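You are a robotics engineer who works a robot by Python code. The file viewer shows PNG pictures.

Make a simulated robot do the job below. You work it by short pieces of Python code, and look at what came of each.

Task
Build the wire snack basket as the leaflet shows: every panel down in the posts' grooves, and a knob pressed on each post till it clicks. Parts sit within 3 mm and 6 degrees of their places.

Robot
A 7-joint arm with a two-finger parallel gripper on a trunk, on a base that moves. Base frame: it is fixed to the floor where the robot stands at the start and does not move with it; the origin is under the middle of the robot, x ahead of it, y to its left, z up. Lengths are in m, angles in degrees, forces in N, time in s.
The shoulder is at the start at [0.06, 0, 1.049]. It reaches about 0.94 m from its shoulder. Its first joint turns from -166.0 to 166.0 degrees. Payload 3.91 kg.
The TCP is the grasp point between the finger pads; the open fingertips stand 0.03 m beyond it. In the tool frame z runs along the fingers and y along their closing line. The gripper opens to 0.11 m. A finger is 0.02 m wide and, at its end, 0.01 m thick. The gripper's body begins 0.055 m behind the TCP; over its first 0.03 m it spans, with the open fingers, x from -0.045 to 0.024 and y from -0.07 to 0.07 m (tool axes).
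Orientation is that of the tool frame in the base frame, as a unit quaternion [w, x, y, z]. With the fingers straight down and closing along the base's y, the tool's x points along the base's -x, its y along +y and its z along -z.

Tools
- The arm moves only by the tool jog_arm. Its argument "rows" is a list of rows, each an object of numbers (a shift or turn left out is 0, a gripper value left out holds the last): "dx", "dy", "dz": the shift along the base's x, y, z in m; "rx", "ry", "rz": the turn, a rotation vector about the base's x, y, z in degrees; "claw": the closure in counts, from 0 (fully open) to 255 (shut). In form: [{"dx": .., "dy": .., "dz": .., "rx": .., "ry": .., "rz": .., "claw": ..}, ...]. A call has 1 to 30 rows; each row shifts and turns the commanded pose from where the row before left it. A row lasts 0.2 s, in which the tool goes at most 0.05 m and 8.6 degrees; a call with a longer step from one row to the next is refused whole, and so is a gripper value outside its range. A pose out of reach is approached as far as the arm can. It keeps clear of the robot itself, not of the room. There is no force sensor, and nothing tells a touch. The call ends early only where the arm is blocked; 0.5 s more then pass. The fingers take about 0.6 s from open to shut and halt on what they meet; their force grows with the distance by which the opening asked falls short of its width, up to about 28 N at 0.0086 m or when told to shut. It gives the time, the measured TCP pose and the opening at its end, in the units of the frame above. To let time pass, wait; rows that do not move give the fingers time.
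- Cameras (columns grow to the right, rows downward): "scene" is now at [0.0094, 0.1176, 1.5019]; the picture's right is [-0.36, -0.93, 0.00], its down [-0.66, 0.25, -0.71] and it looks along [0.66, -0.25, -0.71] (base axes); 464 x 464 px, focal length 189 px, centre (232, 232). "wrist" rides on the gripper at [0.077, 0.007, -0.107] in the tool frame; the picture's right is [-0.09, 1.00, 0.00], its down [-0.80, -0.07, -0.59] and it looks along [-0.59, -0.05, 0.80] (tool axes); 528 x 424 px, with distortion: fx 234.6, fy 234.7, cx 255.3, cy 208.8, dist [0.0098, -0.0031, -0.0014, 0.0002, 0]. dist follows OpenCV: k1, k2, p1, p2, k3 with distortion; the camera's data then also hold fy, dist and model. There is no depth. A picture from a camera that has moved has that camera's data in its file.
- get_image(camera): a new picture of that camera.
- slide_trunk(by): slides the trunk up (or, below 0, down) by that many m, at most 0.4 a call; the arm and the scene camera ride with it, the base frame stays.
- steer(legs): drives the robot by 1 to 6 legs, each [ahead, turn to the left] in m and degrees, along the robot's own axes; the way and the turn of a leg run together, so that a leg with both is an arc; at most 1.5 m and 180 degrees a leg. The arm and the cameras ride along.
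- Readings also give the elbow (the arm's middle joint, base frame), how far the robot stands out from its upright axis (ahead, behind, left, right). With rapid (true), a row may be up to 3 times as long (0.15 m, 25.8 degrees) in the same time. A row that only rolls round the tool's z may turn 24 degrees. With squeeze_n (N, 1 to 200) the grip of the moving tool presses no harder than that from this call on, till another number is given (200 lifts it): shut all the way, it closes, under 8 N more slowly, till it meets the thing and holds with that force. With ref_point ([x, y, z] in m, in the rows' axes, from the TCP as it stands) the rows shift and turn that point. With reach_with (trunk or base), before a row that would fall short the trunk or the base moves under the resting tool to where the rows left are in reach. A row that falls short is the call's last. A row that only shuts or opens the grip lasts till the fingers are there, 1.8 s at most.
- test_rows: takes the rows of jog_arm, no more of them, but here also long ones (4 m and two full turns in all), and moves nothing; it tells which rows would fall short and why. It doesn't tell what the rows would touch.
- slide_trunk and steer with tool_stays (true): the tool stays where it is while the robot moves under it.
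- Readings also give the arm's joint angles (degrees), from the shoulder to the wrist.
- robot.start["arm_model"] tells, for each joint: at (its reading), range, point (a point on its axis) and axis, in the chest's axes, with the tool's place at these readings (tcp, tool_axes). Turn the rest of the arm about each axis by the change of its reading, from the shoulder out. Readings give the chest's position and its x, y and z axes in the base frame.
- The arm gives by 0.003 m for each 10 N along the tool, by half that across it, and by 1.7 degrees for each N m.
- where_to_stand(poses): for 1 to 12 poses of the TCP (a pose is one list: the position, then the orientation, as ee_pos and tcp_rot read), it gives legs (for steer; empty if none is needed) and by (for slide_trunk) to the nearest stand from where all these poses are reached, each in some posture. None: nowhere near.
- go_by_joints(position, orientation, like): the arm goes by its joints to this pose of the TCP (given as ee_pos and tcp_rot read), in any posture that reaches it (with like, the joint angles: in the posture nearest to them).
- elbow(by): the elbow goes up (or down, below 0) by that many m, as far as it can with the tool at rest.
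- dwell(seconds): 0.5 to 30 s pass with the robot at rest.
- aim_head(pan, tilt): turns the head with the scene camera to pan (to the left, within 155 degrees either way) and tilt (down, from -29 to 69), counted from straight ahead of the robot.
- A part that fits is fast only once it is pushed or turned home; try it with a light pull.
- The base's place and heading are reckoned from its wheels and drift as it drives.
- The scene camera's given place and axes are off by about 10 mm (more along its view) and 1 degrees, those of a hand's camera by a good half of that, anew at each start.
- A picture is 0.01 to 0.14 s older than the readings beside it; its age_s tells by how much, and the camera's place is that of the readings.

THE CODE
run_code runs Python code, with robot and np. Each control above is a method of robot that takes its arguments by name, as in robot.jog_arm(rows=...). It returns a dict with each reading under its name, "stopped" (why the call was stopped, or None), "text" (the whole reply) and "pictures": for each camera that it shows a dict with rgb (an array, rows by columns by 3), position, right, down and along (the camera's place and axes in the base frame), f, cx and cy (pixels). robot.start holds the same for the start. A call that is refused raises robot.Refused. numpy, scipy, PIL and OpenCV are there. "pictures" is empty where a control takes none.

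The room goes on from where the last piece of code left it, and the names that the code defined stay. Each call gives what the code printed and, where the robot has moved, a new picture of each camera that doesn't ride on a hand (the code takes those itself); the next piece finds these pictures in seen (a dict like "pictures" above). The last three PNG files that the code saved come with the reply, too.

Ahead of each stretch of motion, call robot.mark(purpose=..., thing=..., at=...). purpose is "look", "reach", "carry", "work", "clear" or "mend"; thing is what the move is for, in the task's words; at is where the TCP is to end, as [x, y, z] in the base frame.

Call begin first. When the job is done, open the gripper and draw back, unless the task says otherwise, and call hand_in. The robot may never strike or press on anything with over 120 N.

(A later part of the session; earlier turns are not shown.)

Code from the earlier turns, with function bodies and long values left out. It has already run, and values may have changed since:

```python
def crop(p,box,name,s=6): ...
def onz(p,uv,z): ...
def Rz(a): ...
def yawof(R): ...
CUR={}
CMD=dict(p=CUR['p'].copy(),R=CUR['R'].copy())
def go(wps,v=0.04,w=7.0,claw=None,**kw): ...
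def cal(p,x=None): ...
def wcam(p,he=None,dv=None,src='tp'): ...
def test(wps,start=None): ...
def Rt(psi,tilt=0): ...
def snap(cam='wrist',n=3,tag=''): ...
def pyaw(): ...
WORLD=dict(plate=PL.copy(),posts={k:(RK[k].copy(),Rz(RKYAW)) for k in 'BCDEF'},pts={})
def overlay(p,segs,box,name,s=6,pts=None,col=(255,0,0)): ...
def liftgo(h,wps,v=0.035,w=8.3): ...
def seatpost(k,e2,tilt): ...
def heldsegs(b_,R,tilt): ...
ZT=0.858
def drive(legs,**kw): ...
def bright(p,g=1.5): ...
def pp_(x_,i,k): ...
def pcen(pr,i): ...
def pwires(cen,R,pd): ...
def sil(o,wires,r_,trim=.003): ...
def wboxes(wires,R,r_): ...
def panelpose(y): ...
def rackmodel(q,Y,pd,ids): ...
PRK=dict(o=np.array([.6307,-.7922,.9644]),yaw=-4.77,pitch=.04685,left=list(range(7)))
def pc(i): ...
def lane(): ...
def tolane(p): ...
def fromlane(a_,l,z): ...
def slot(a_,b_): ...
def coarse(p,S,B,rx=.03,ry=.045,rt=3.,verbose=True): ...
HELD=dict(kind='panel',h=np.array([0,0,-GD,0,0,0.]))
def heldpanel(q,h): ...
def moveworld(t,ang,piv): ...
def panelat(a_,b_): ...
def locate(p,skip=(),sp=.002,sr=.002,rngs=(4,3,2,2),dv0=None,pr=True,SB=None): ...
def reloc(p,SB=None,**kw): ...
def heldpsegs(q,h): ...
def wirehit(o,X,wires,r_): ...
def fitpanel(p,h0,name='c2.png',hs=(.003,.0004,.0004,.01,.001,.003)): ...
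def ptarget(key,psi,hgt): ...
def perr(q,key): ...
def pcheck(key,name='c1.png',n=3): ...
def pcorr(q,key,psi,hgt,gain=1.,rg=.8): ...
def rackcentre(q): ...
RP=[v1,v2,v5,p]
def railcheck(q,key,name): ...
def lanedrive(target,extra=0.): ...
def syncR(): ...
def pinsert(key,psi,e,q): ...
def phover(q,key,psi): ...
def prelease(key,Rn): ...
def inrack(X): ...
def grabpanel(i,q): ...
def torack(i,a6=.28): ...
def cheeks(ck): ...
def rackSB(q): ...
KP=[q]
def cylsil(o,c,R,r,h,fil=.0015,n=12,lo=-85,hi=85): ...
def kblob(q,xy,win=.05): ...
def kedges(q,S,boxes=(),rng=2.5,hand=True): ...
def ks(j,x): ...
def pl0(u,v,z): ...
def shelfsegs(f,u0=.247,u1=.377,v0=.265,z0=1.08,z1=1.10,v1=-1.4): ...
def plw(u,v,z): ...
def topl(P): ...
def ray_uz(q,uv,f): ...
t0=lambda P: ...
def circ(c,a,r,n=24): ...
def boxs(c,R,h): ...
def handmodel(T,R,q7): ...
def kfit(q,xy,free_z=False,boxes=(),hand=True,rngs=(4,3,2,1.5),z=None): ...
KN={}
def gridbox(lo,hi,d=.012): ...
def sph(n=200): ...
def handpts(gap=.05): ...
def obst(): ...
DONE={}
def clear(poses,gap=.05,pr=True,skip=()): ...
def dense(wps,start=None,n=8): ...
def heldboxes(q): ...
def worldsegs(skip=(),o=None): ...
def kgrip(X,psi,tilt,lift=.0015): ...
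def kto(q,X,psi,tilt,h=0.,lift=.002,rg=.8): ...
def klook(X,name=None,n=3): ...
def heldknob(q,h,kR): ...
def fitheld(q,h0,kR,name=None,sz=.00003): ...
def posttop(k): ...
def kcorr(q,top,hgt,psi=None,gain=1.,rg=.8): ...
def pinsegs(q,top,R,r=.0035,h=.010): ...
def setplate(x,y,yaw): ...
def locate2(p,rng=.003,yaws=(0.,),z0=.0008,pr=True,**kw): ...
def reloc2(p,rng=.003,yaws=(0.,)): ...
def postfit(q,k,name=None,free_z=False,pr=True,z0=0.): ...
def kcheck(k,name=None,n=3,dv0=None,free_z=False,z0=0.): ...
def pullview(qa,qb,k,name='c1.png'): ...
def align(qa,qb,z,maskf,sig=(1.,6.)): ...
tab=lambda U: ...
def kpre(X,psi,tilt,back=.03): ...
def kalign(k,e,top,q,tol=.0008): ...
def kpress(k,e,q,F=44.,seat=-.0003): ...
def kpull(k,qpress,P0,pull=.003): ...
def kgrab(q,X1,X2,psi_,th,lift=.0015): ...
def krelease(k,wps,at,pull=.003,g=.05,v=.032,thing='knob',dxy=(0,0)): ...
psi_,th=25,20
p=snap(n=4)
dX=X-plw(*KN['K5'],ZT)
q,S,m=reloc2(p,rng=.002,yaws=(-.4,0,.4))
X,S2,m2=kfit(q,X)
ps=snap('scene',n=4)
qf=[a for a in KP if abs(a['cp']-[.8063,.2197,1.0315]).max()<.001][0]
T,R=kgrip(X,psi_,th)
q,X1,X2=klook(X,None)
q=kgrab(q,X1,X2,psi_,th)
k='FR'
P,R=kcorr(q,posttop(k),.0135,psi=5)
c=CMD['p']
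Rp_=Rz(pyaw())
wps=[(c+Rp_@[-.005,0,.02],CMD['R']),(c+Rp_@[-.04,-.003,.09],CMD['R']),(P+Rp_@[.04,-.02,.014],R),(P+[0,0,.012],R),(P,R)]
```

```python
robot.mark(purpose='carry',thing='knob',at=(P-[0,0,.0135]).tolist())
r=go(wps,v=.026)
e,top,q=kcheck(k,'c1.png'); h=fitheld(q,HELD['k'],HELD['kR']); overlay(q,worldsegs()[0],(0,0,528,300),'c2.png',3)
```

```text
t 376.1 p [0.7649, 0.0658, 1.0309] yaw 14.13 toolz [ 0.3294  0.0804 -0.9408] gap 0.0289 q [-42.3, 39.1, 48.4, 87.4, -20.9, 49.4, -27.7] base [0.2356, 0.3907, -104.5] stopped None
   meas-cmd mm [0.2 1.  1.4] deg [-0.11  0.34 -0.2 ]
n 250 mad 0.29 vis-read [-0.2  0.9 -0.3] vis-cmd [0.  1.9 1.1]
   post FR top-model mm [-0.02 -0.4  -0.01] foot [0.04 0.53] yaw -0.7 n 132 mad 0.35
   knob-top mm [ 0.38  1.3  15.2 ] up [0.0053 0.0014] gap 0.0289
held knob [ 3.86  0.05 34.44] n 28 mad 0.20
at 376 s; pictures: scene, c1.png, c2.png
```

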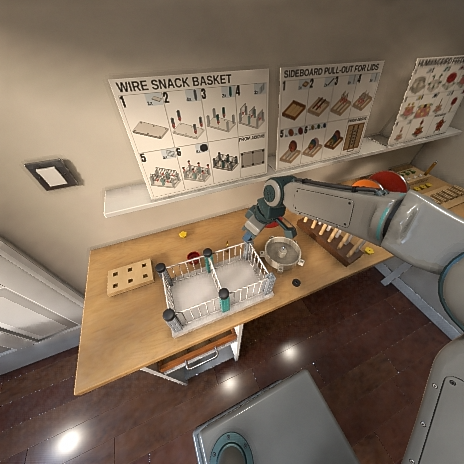

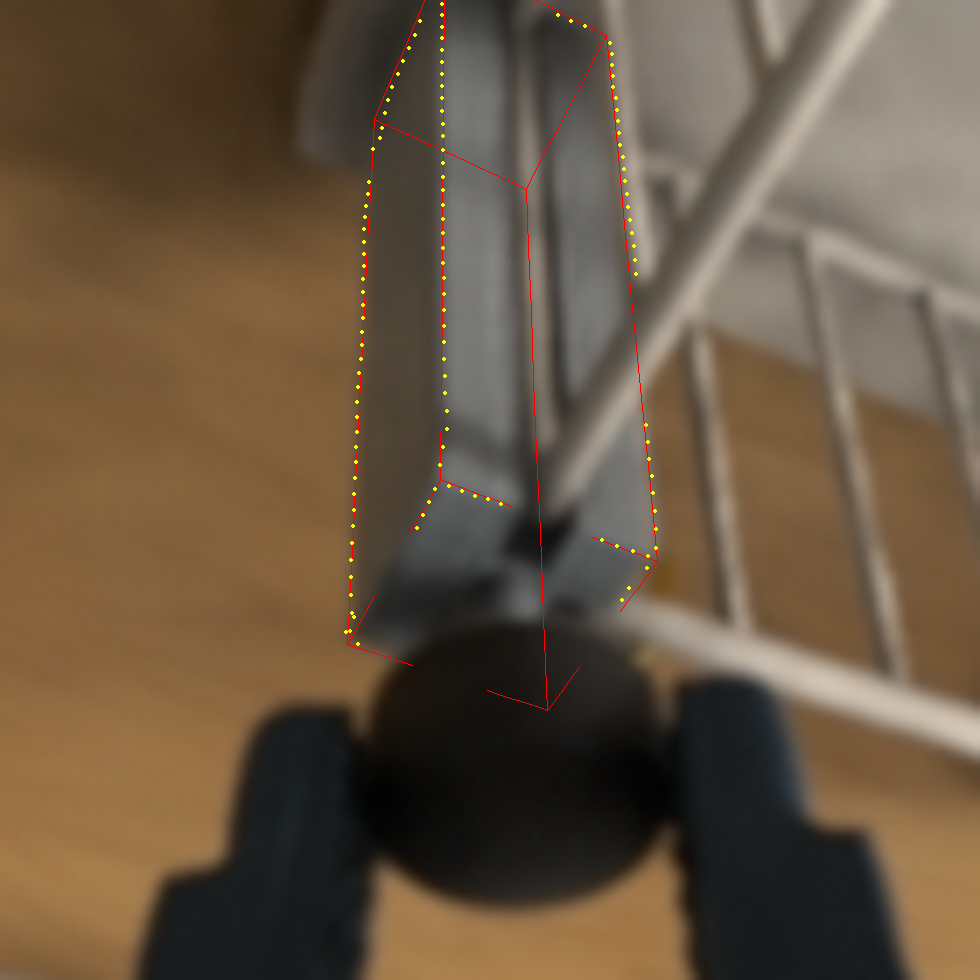

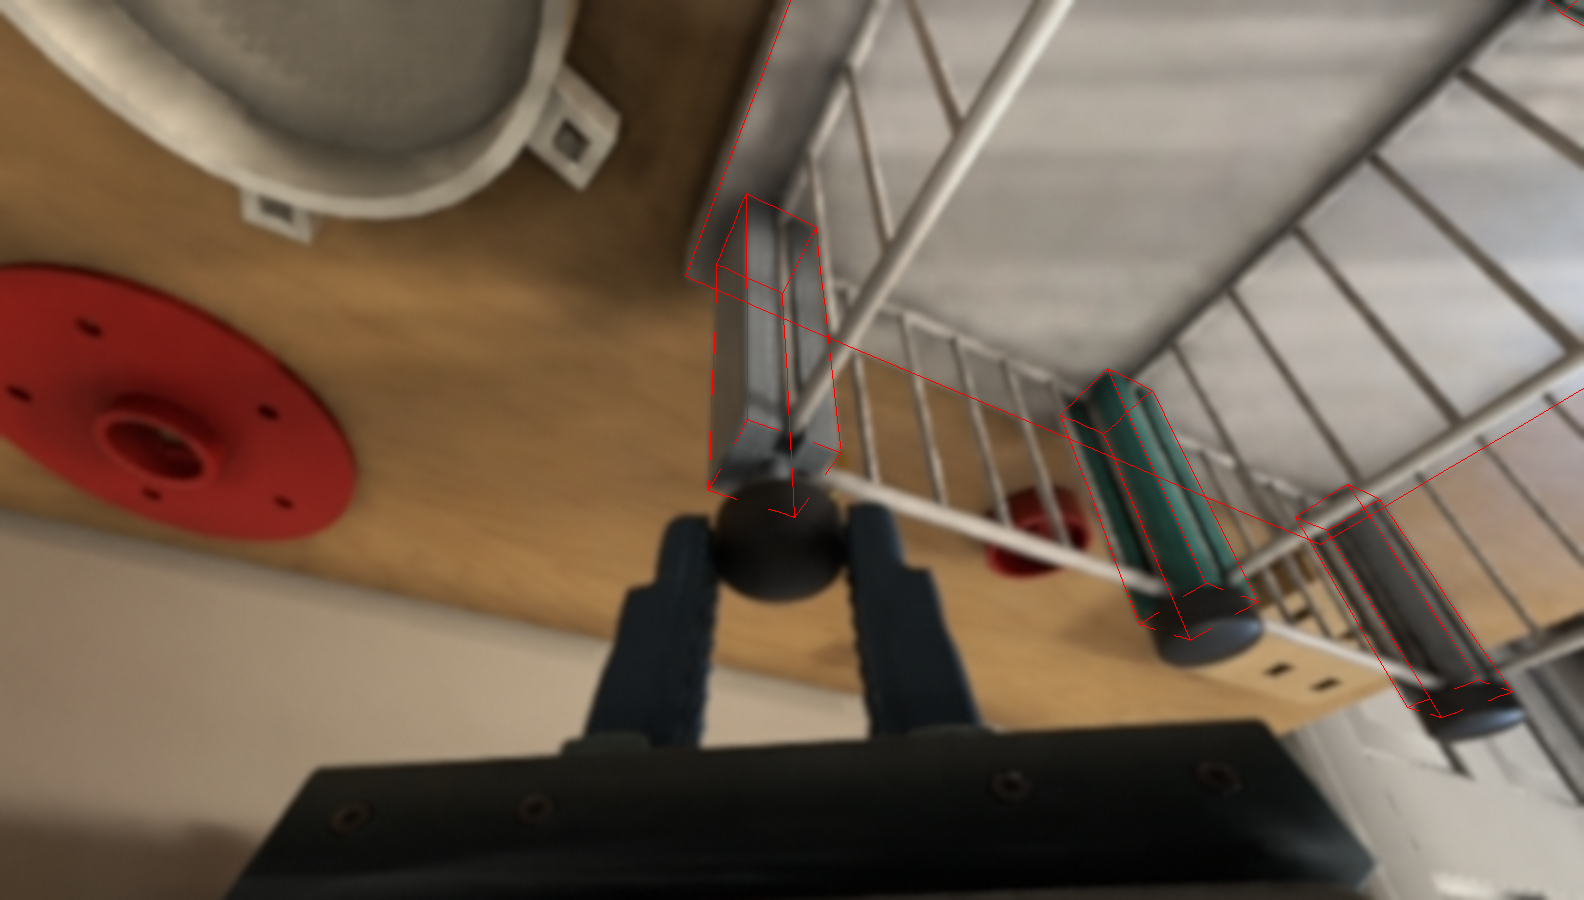

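```python
e,top,q=kalign(k,e,top,q,tol=.0011)
if e[2]<.0035:
    e,qpress,P0=kpress(k,e,q,F=45.,seat=-.001)
    if e[2]<.001: q=kpull(k,qpress,P0,pull=.004)
```

```text
n 253 mad 0.25 vis-read [-0.2  0.1 -0.3] vis-cmd [-0.2  1.2  1.3]
   post FR top-model mm [ 0.03 -0.2   0.01] foot [-0.01  0.25] yaw -0.6 n 112 mad 0.16
   knob-top mm [-0.28 -0.68 10.66] up [0.0054 0.0004] gap 0.0289
n 231 mad 0.26 vis-read [-0.5  0.9 -2.2] vis-cmd [ 0.5  1.3 -0.9]
   post FR top-model mm [ 0.51 -0.27  0.01] foot [0.35 0.34] yaw -0.7 n 97 mad 0.12
   knob-top mm [ 0.16 -0.15 -0.13] up [0.0047 0.0021] gap 0.0289
n 248 mad 0.27 vis-read [-0.4  0.3 -0.9] vis-cmd [-1.4  0.9 11.6]
   post FR top-model mm [ 1.44 -0.03  0.04] foot [0.53 0.32] yaw -0.6 n 105 mad 0.26
   knob-top mm [-0.2  -0.23 -1.16] up [-0.0084  0.0043] gap 0.0289
   give mm 12.5 -> 44 N None
held knob [ 4.    0.05 34.39] n 29 mad 0.13
hand rose [ 1.27 -0.82  2.15] read [0.1 0.  3.4] vis-cmd [ 1.9  0.6 -2.7]
at 380 s; pictures: scene, c1.png, c2.png
```

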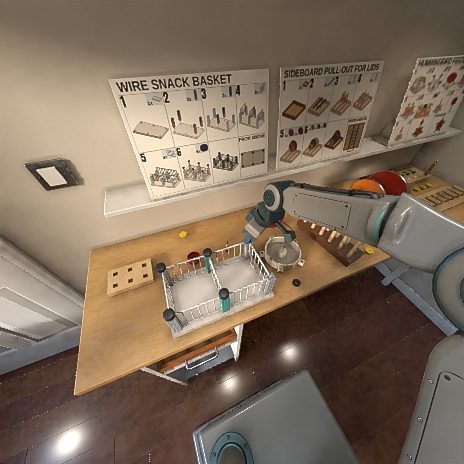

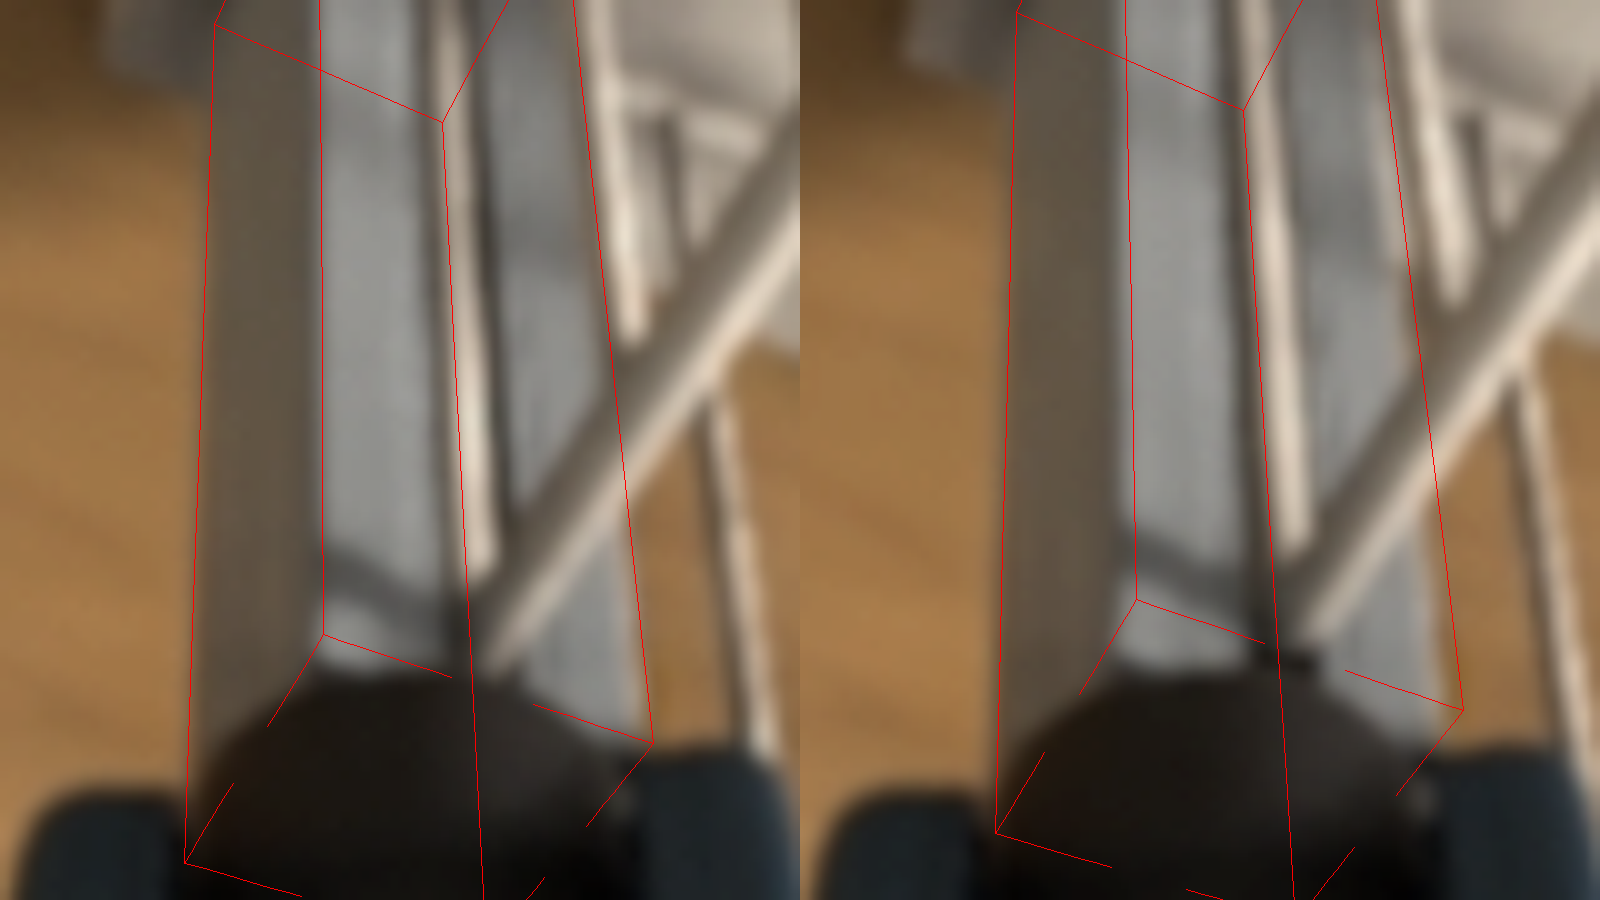

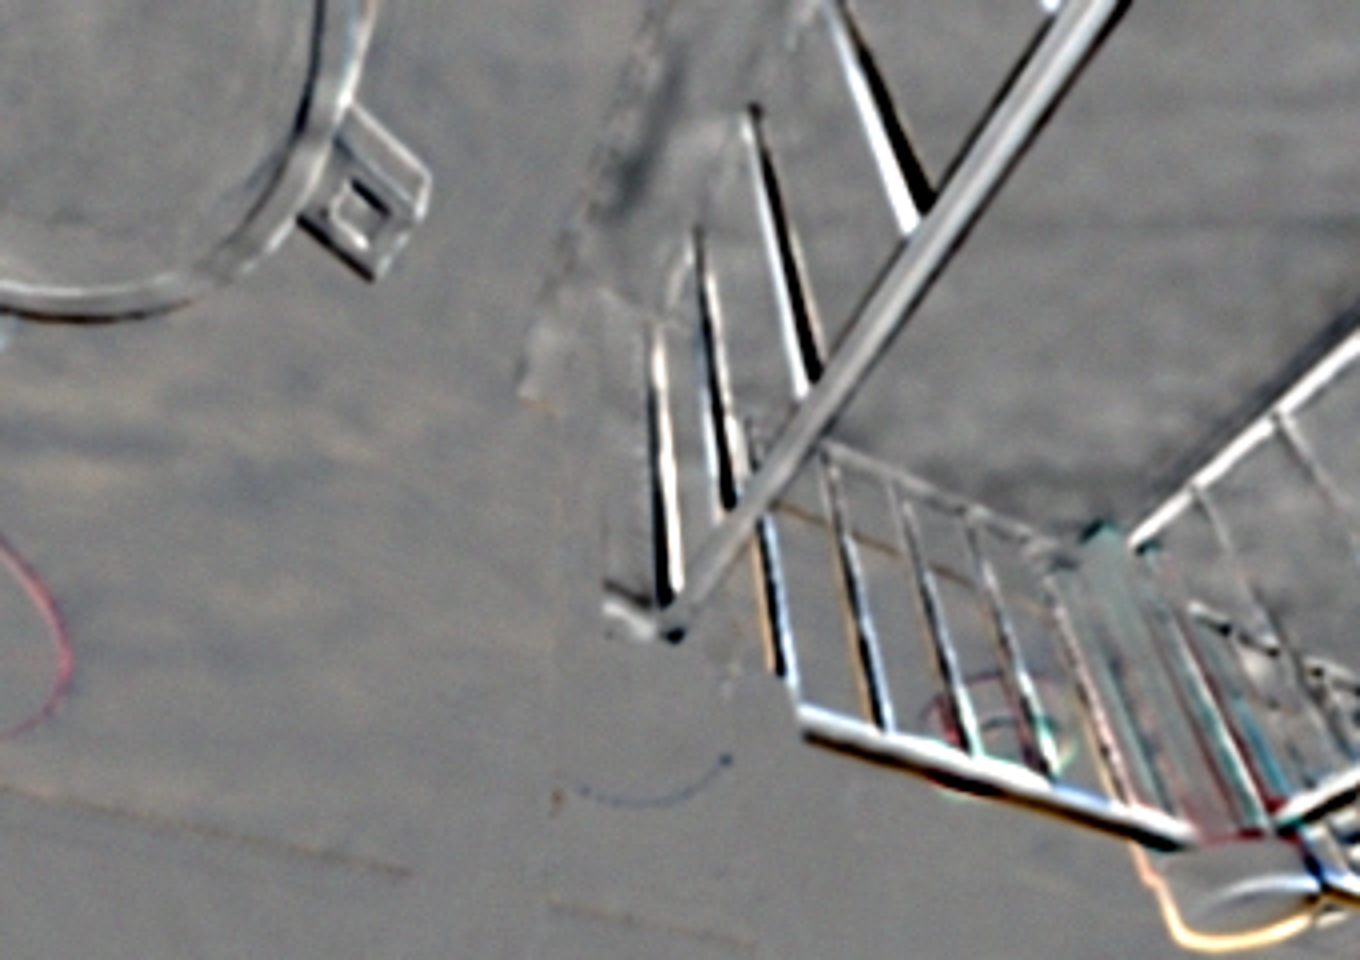

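```python
DONE[k]=1
pr_=RP[-2]; qq=wcam(pr_,dv=pr_['dv']); X6,S,m=kfit(qq,kblob(qq,onz(qq,(157,117),ZT+.007)[:2],.02))
K6rel=Rz(-13.2317).T@(X6-np.array([.505,-.8448,0])); print(K6rel,len(m[0]))
K6=lambda:np.array([PRK['o'][0],PRK['o'][1],0])+Rz(PRK['yaw'])@K6rel
print('K6 lane',tolane(K6()),'panel 6 lane',tolane(pc(6)),'plate lane',tolane(plw(0,0,0)),'hand',tolane(CMD['p']),CUR['r']['stands out'])
Rn=Rt(pyaw()-10); Pn=fromlane(.2,.435,1.10); wps=[(Pn,Rn)]
cl=clear(dense([(CMD['p']+[0,0,.026],CMD['R'])]+wps)[8:]); test(wps)
r=krelease('FR',wps,None,pull=.004,v=.03,dxy=(-.0015,0))
print(CUR['r']['stands out'],tolane(CUR['r']['elbow']))
p=snap(n=4); q=wcam(p); KP.append(q); overlay(q,worldsegs()[0],(0,0,528,300),'c1.png',3)
```

```text
[-0.1282 -0.2175  0.858 ] 26
K6 lane [1.3694 0.3992 0.858 ] panel 6 lane [1.4352 0.5263 0.9644] plate lane [0.0278 0.528  0.    ] hand [0.1847 0.5935 1.019 ] [0.307, 0.25, 0.624, 0.258]
[(('finger', 'FR'), (0.017, 0)), (('finger', 'basket'), (0.032, 0)), (('finger', 'NR'), (0.063, 4)), (('body', 'FR'), (0.096, 0)), (('finger', 'FM'), (0.101, 0))]
every row is in reach
t 383.7 p [0.6069, 0.0879, 1.1017] yaw -25.77 toolz [ 0.0009  0.0039 -1.    ] gap 0.05 q [-38.8, 16.0, 40.2, 100.7, -10.9, 67.4, 3.3] base [0.2356, 0.3907, -104.5] stopped None
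   meas-cmd mm [-0.3 -0.9  1.7] deg [ 0.22 -0.05 -0.02]
[0.26, 0.25, 0.483, 0.258] [0.1458 0.104  1.4072]
at 384 s; pictures: scene, c1.png
```

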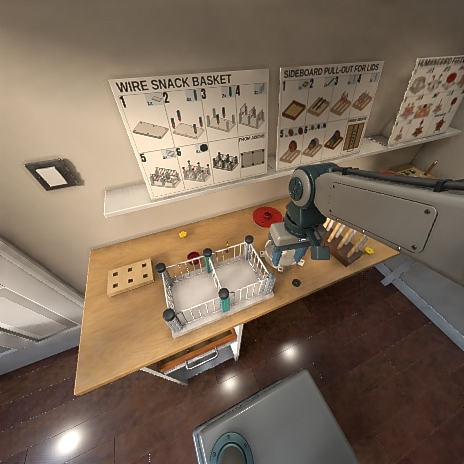

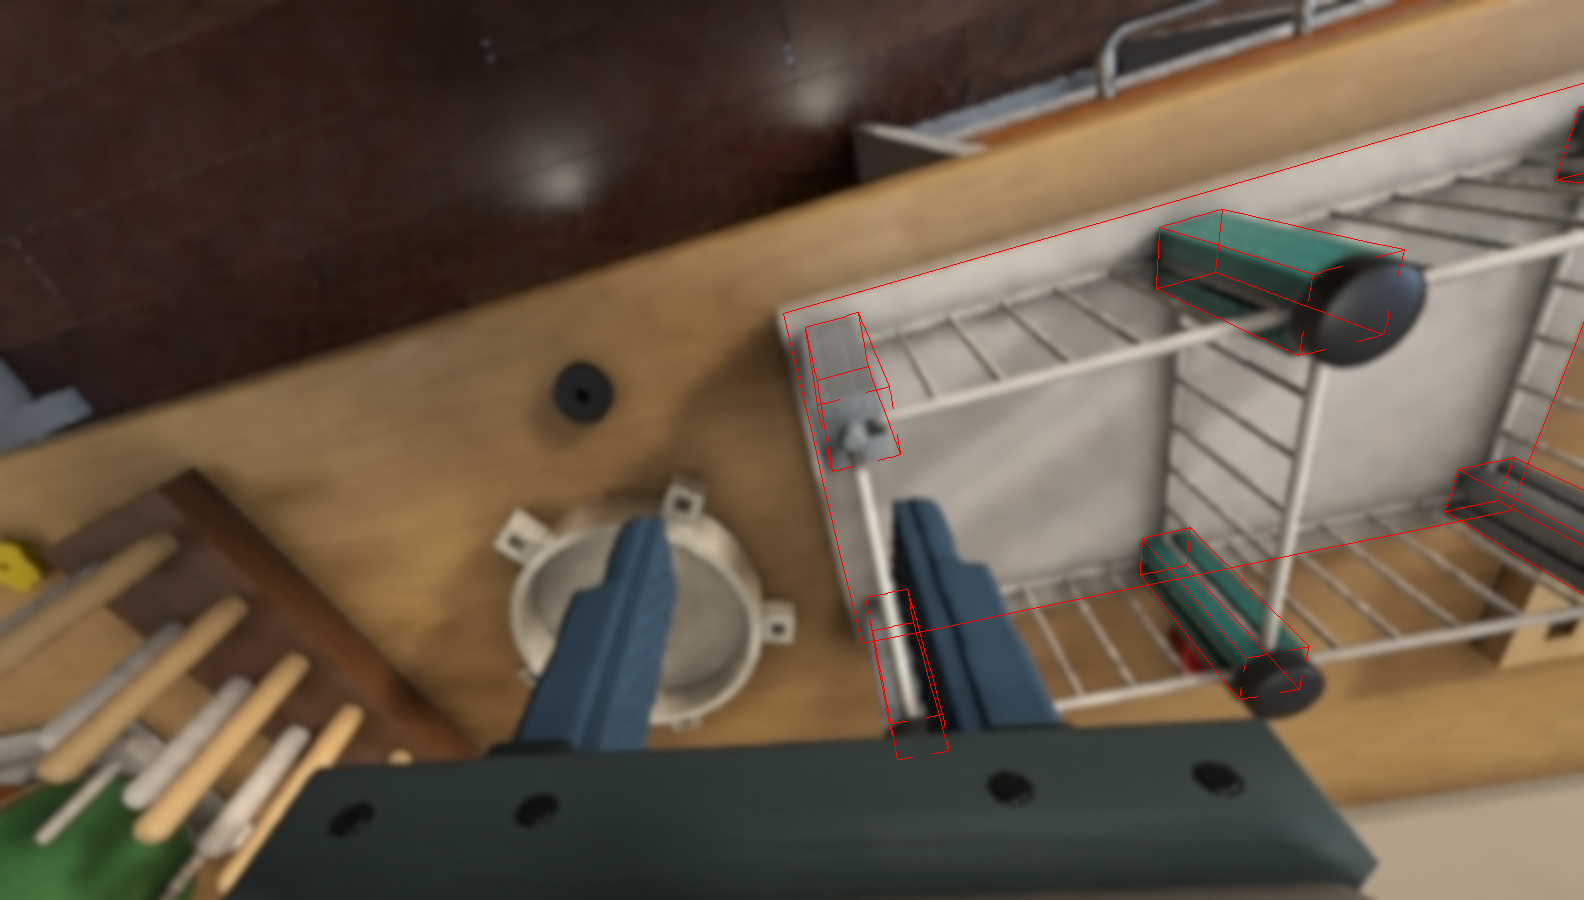

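```python
syncR(); robot.mark(purpose='reach',thing='knob',at=(K6()+[0,0,.032]).tolist())
r=lanedrive(K6(),extra=-.025); syncR()
p=snap(n=4); q=wcam(p); b_=kblob(q,K6()[:2],.06); X,S,m=kfit(q,b_); print(X-K6(),tolane(X),tolane(CMD['p']),CUR['r']['stands out']); KP.append(q)
overlay(q,S,(0,0,528,300),'c1.png',3,pts=m[2])
```

```text
drive 1.133 turn -1.53 (gap 0.006 heading 1.25)
t 389.3 p [0.2925, -1.0044, 1.1008] yaw -27.91 toolz [ 0.0005  0.0019 -1.    ] gap 0.05 q [-38.8, 16.0, 40.2, 100.7, -10.9, 67.4, 3.2] base [-0.0715, -0.6868, -107.0] stopped None
   meas-cmd mm [ 6.2  0.8 -0.4] deg [-0.04  0.01  0.36]
[-0.0005  0.0015  0.    ] [0.2284 0.4387 0.858 ] [0.1981 0.4393 1.1009] [0.261, 0.25, 0.483, 0.258]
at 389 s; pictures: scene, c1.png
```

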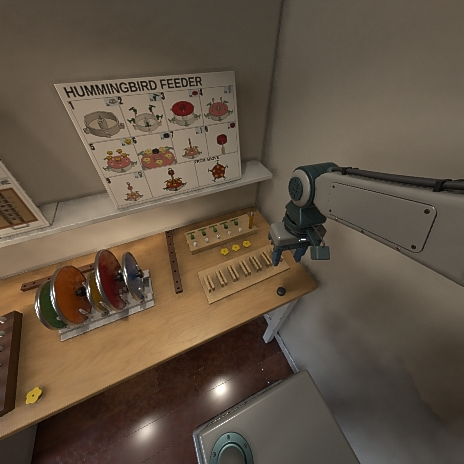

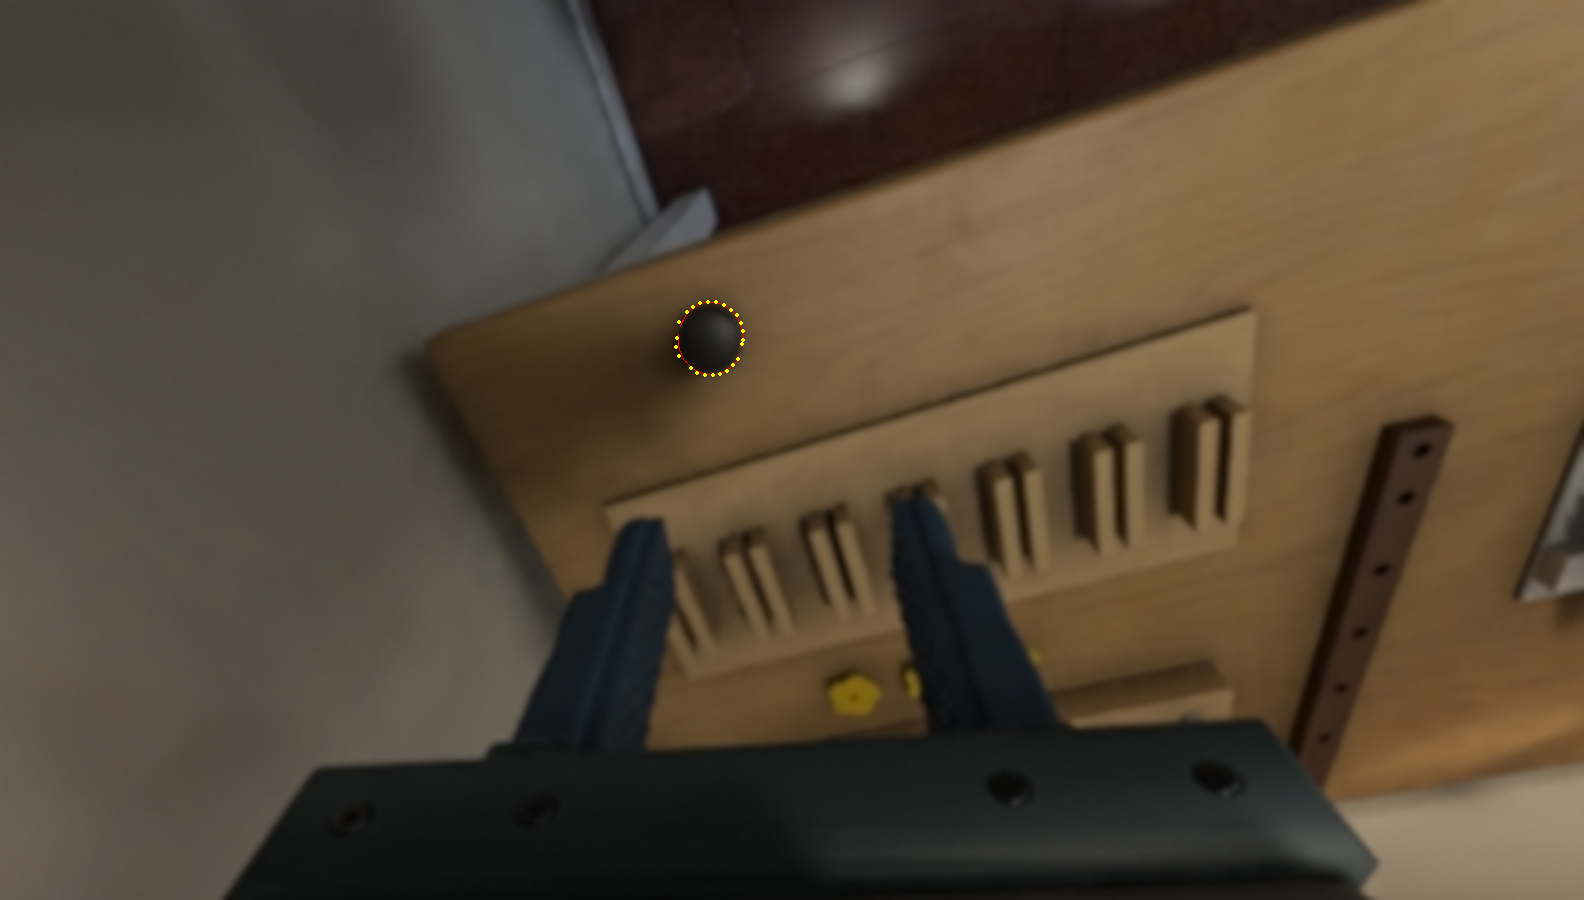

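```python
psi_=yawof(CUR['R'])-pyaw(); th=0; print(psi_)
P,R=kto(q,X,psi_,0,.022); wps=[(CMD['p']+(P-CMD['p'])*[.9,.9,.55],R),(P,R)]; test(wps+[(P-[0,0,.024],R)])
r=go(wps,v=.032)
q,X1,X2=klook(X,None); KP.append(q); assert np.linalg.norm(X2-X)<.008
q=kgrab(q,X1,X2,psi_,0,lift=.002)
k='NR'; robot.mark(purpose='carry',thing='knob',at=(posttop(k)+[0,0,.033]).tolist())
Rn=Rz(40)@CMD['R']; r=liftgo(.012,[(fromlane(.16,.452,1.09),Rn)],v=.035)
p=snap(n=3); q=wcam(p); h=fitheld(q,HELD['k'],HELD['kR'])
```

```text
-12.156342777955622
every row is in reach
t 391.5 p [0.2831, -1.0336, 0.912] yaw -27.91 toolz [ 0.0005  0.0019 -1.    ] gap 0.05 q [-43.9, 32.4, 31.2, 111.8, -24.0, 42.3, 10.3] base [-0.0713, -0.6864, -107.0] stopped None
   meas-cmd mm [ 3.7  0.1 -0.1] deg [0.14 0.01 0.06]
knob in tool (table) [ 2.01 -1.47 54.  ] (size) [ 2.51 -1.52 52.92] dz 1.09 n 30 read-cmd [ 3.7  0.1 -0.1]
knob in tool (table) [-0.2   1.22 32.7 ] (size) [-0.15  1.22 32.61] dz 0.1 n 31 read-cmd [ 3.4 -0.3 -0.3]
   low corner above table 2.64
   gap 0.029 None
held knob [-0.36  0.12 32.62] n 26 mad 0.18
t 395.7 p [0.3142, -0.9704, 1.0904] yaw 12.29 toolz [ 0.0024 -0.0038 -1.    ] gap 0.029 q [-36.9, 18.9, 50.0, 101.8, -15.8, 66.3, -27.4] base [-0.0713, -0.6864, -107.0] stopped None
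   meas-cmd mm [0.  1.2 0.4] deg [-0.17 -0.02  0.19]
held knob [-0.45 -0.05 32.62] n 27 mad 0.10
at 396 s; pictures: scene, c1.png, c2.png
```

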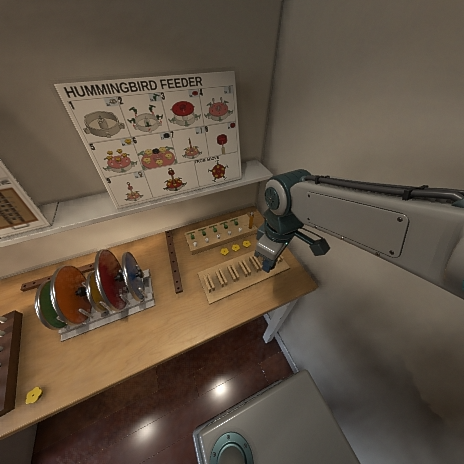

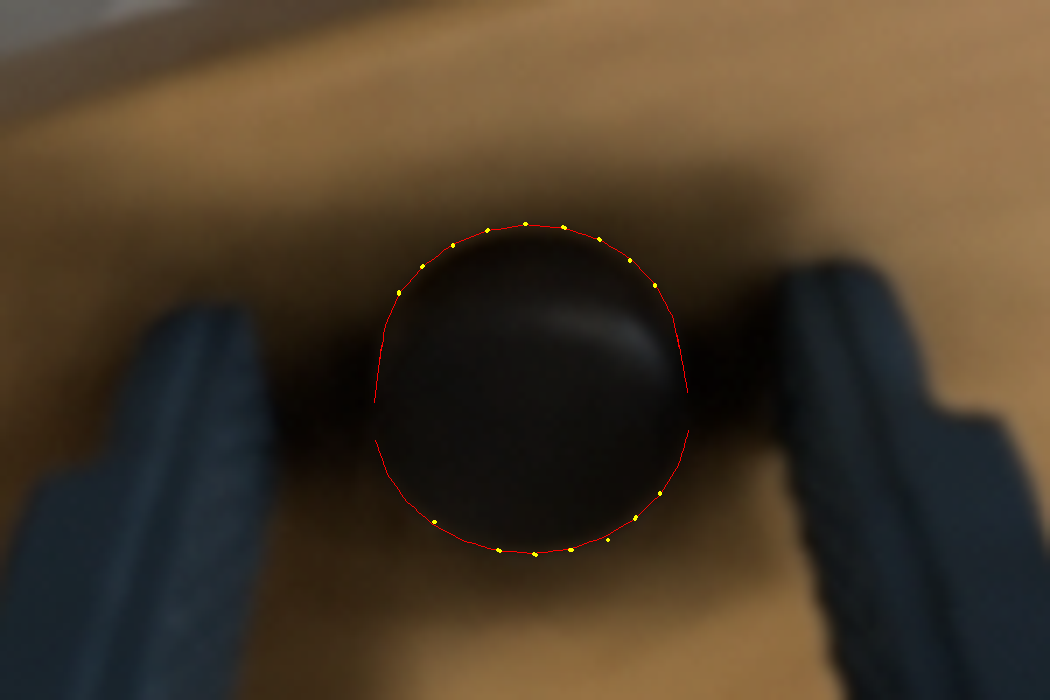

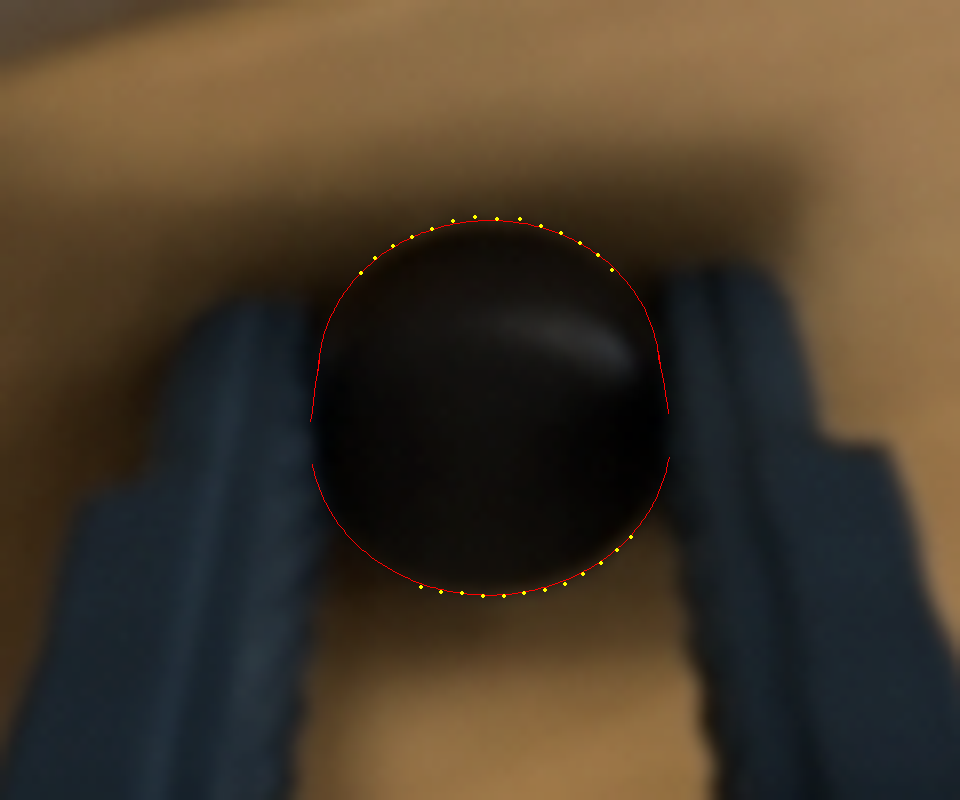

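```python
HELD['k']=h.copy(); syncR(); r=lanedrive(posttop(k),extra=.02); syncR()
saved=list(WORLD['plate'][:4]); p=snap(n=4); q,S,m=reloc(p); q,S,m=reloc2(p,rng=.002); KP.append(q); print(saved,WORLD['plate'],topl(CMD['p']))
overlay(q,S,(0,0,528,300),'c1.png',3,pts=m[2])
```

```text
drive -1.093 turn 1.39 (gap 0.009 heading -1.25)
t 401.3 p [0.6128, 0.0583, 1.0899] yaw 13.21 toolz [ 0.0005 -0.004  -1.    ] gap 0.029 q [-36.9, 19.0, 49.9, 101.8, -15.9, 66.3, -27.3] base [0.2226, 0.339, -106.0] stopped None
   meas-cmd mm [-0.2 -3.1 -0.4] deg [-0.07  0.11 -0.02]
coarse [11.2886 -0.006  -0.021  -2.    ]
coarse [20.9534 -0.005  -0.023  -1.5   ]
n 217 mad px 0.27 vis-read mm [-0.3  0.6 -0.9] deg [-0.1  -0.11 -0.01] vis-cmd [-0.4 -0.3 -1. ] sd [0.31 0.25 0.59 1.29 1.47 0.71]
n 216 mad px 0.27 vis-read mm [ 0.  -0.  -0.9] deg [-0.1  -0.11  0.  ] vis-cmd [-0.  -0.9 -1. ] sd [0.3  0.25 0.58 1.28 1.46 0.67]
scores [122, 122, 122, 122, 122, 121, 121, 121, 108]
n 215 mad px 0.27 vis-read mm [ 0.1  0.  -0.8] deg [-0.11 -0.1   0.01] vis-cmd [ 0.  -0.9 -0.9] sd [0.32 0.25 0.59 1.29 1.5  0.72]
n 214 mad px 0.27 vis-read mm [-0.  -0.  -0.9] deg [-0.1  -0.11  0.  ] vis-cmd [-0.1 -1.  -1. ] sd [0.3  0.25 0.58 1.28 1.46 0.67]
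[np.float64(0.740122284898848), np.float64(0.23243250337704063), np.float64(0.8790171571877748), np.float64(-15.74927701710806)] [  0.7399   0.2055   0.879  -17.2422   0.1505   0.15  ] [-0.078  -0.1773  1.09  ]
at 401 s; pictures: scene, c1.png
```

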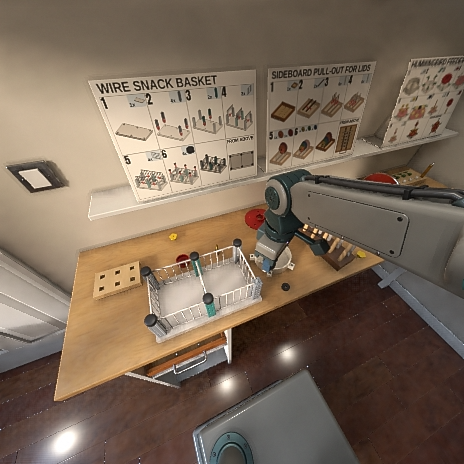

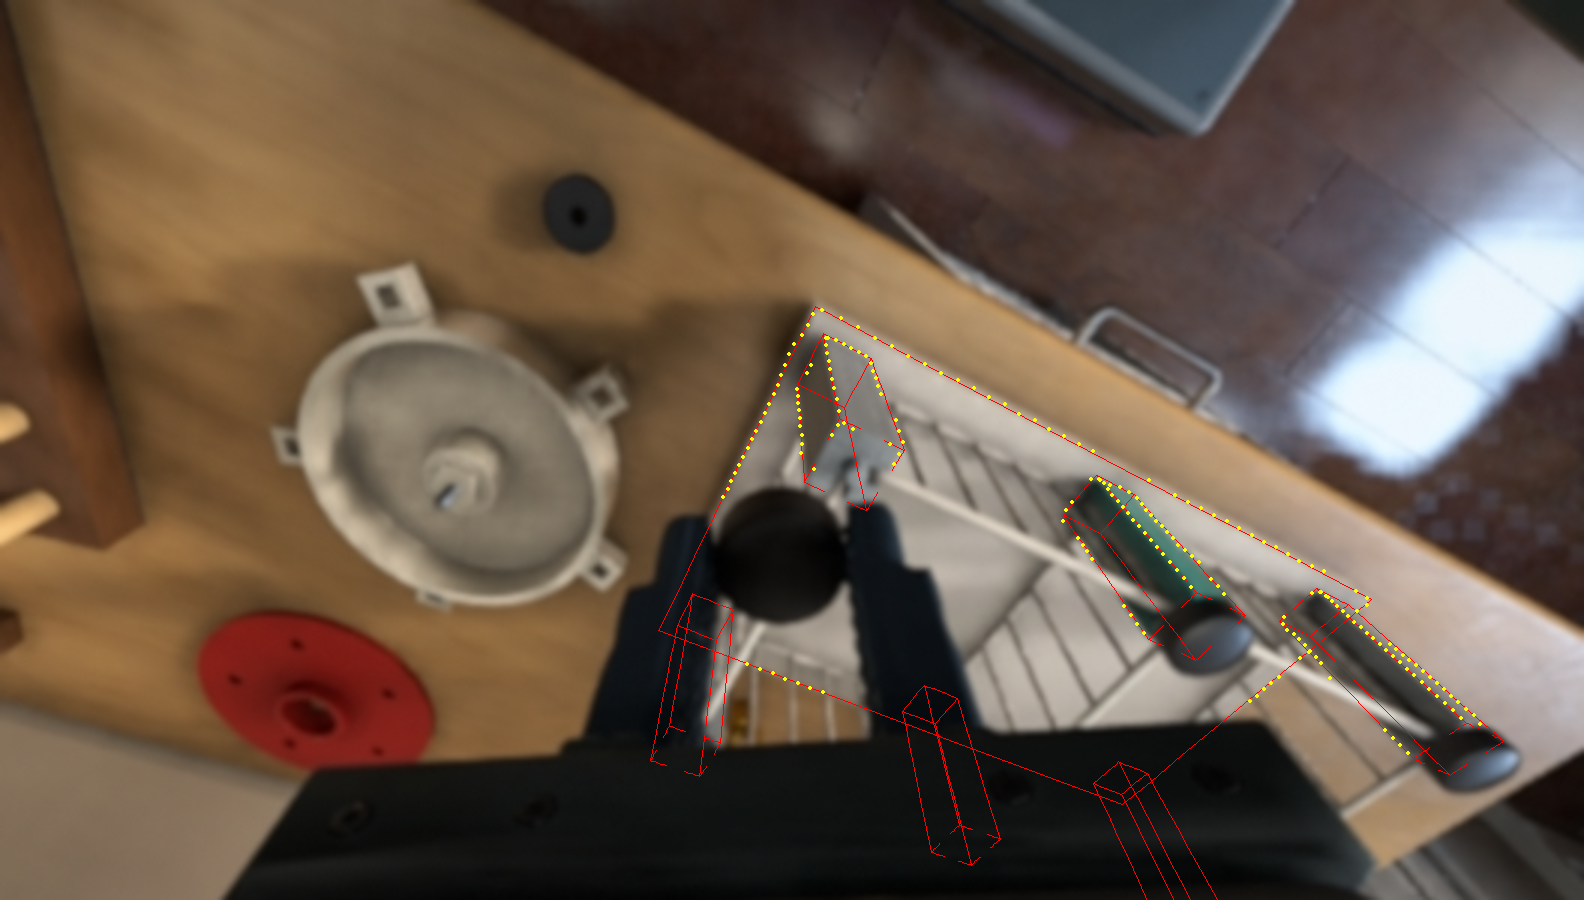

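```python
top=postfit(q,k); P,R=kcorr(q,top,.0125)
r=go([(P+[0,0,.018],R),(P,R)],v=.02)
e,top,q=kcheck(k,'c1.png'); h=fitheld(q,HELD['k'],HELD['kR'])
```

```text
post NR top-model mm [ 0.23  0.28 -0.01] foot [ 0.14 -0.13] yaw 0.1 n 65 mad 0.28
t 403.2 p [0.6239, 0.0862, 1.0279] yaw 13.21 toolz [-0.0062  0.0013 -1.    ] gap 0.029 q [-42.7, 23.4, 47.9, 107.5, -20.2, 58.4, -19.8] base [0.2226, 0.3389, -106.0] stopped None
   meas-cmd mm [0.4 0.5 0.1] deg [-0.04  0.16 -0.01]
n 231 mad 0.17 vis-read [-0.4 -1.2 -1.1] vis-cmd [ 0.1 -0.6 -1. ]
   post NR top-model mm [ 0.18  0.27 -0.01] foot [-0.    0.27] yaw -0.5 n 67 mad 0.27
   knob-top mm [ 0.08  0.37 12.49] up [0.0031 0.0004] gap 0.029
held knob [-0.51 -0.01 32.62] n 30 mad 0.08
at 403 s; pictures: scene, c1.png
```

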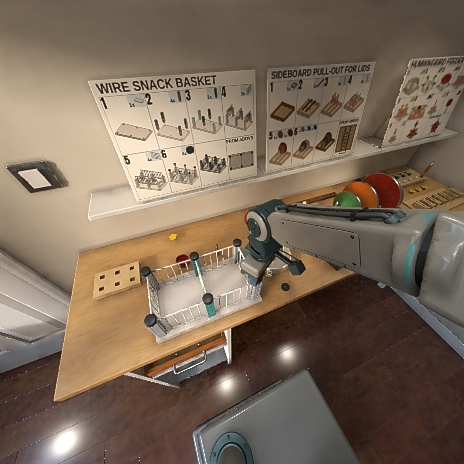

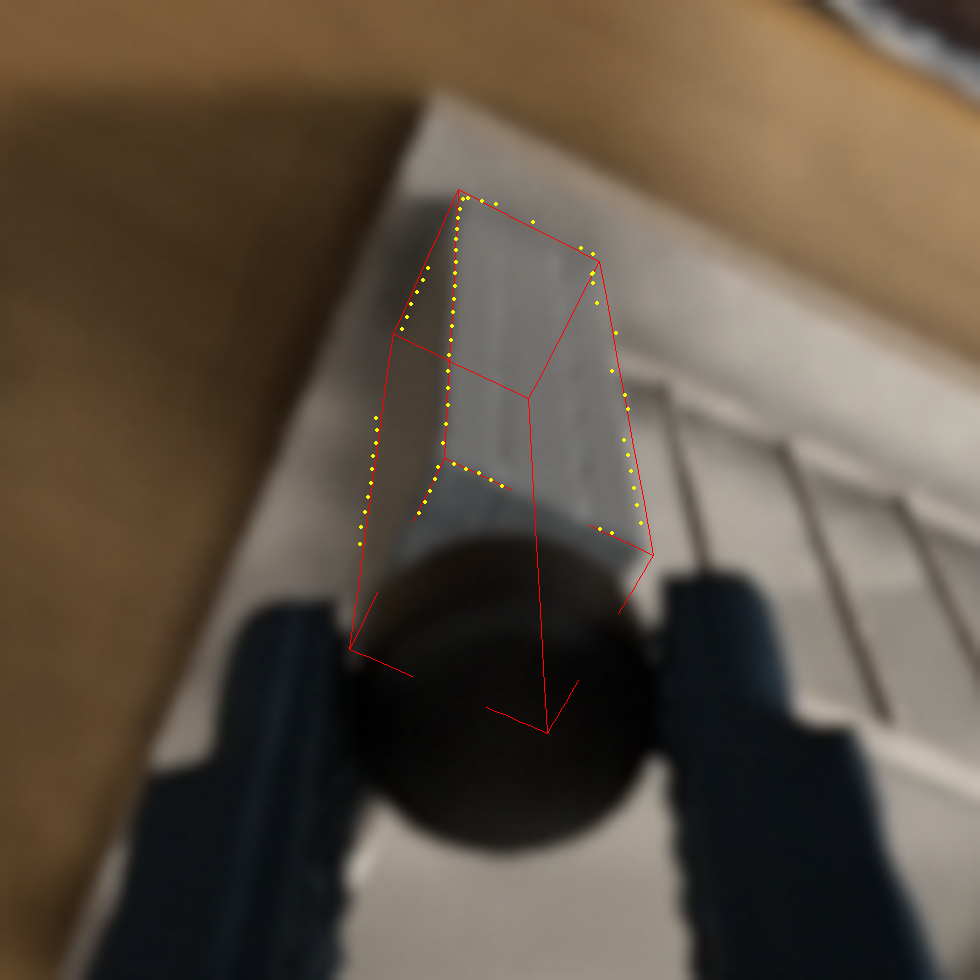

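```python
e,top,q=kalign(k,e,top,q,tol=.0011)
if e[2]<.0035:
    e,qpress,P0=kpress(k,e,q,F=44.,seat=-.0008)
    if e[2]<.001: q=kpull(k,qpress,P0,pull=.0045)
```

```text
n 223 mad 0.17 vis-read [-0.6 -0.6 -0.8] vis-cmd [-0.9  0.  -0.3]
   post NR top-model mm [ 0.05  0.4  -0.01] foot [-0.08  0.9 ] yaw -0.7 n 62 mad 0.32
   knob-top mm [-0.88  0.6   2.77] up [0.0045 0.0024] gap 0.029
n 229 mad 0.18 vis-read [-1.1 -0.9 -0.3] vis-cmd [-0.9 -0.7 12.5]
   post NR top-model mm [-0.09  0.26 -0.01] foot [-0.2   1.04] yaw -0.2 n 56 mad 0.29
   knob-top mm [-0.26 -0.35 -1.2 ] up [-0.0013  0.005 ] gap 0.029
   give mm 12.8 -> 43 N None
held knob [-0.7  -0.   32.61] n 29 mad 0.11
hand rose [0.82 0.01 3.29] read [-0.8 -0.4  4.7] vis-cmd [-0.2 -0.7 -1.5]
at 407 s; pictures: scene, c1.png, c2.png
```

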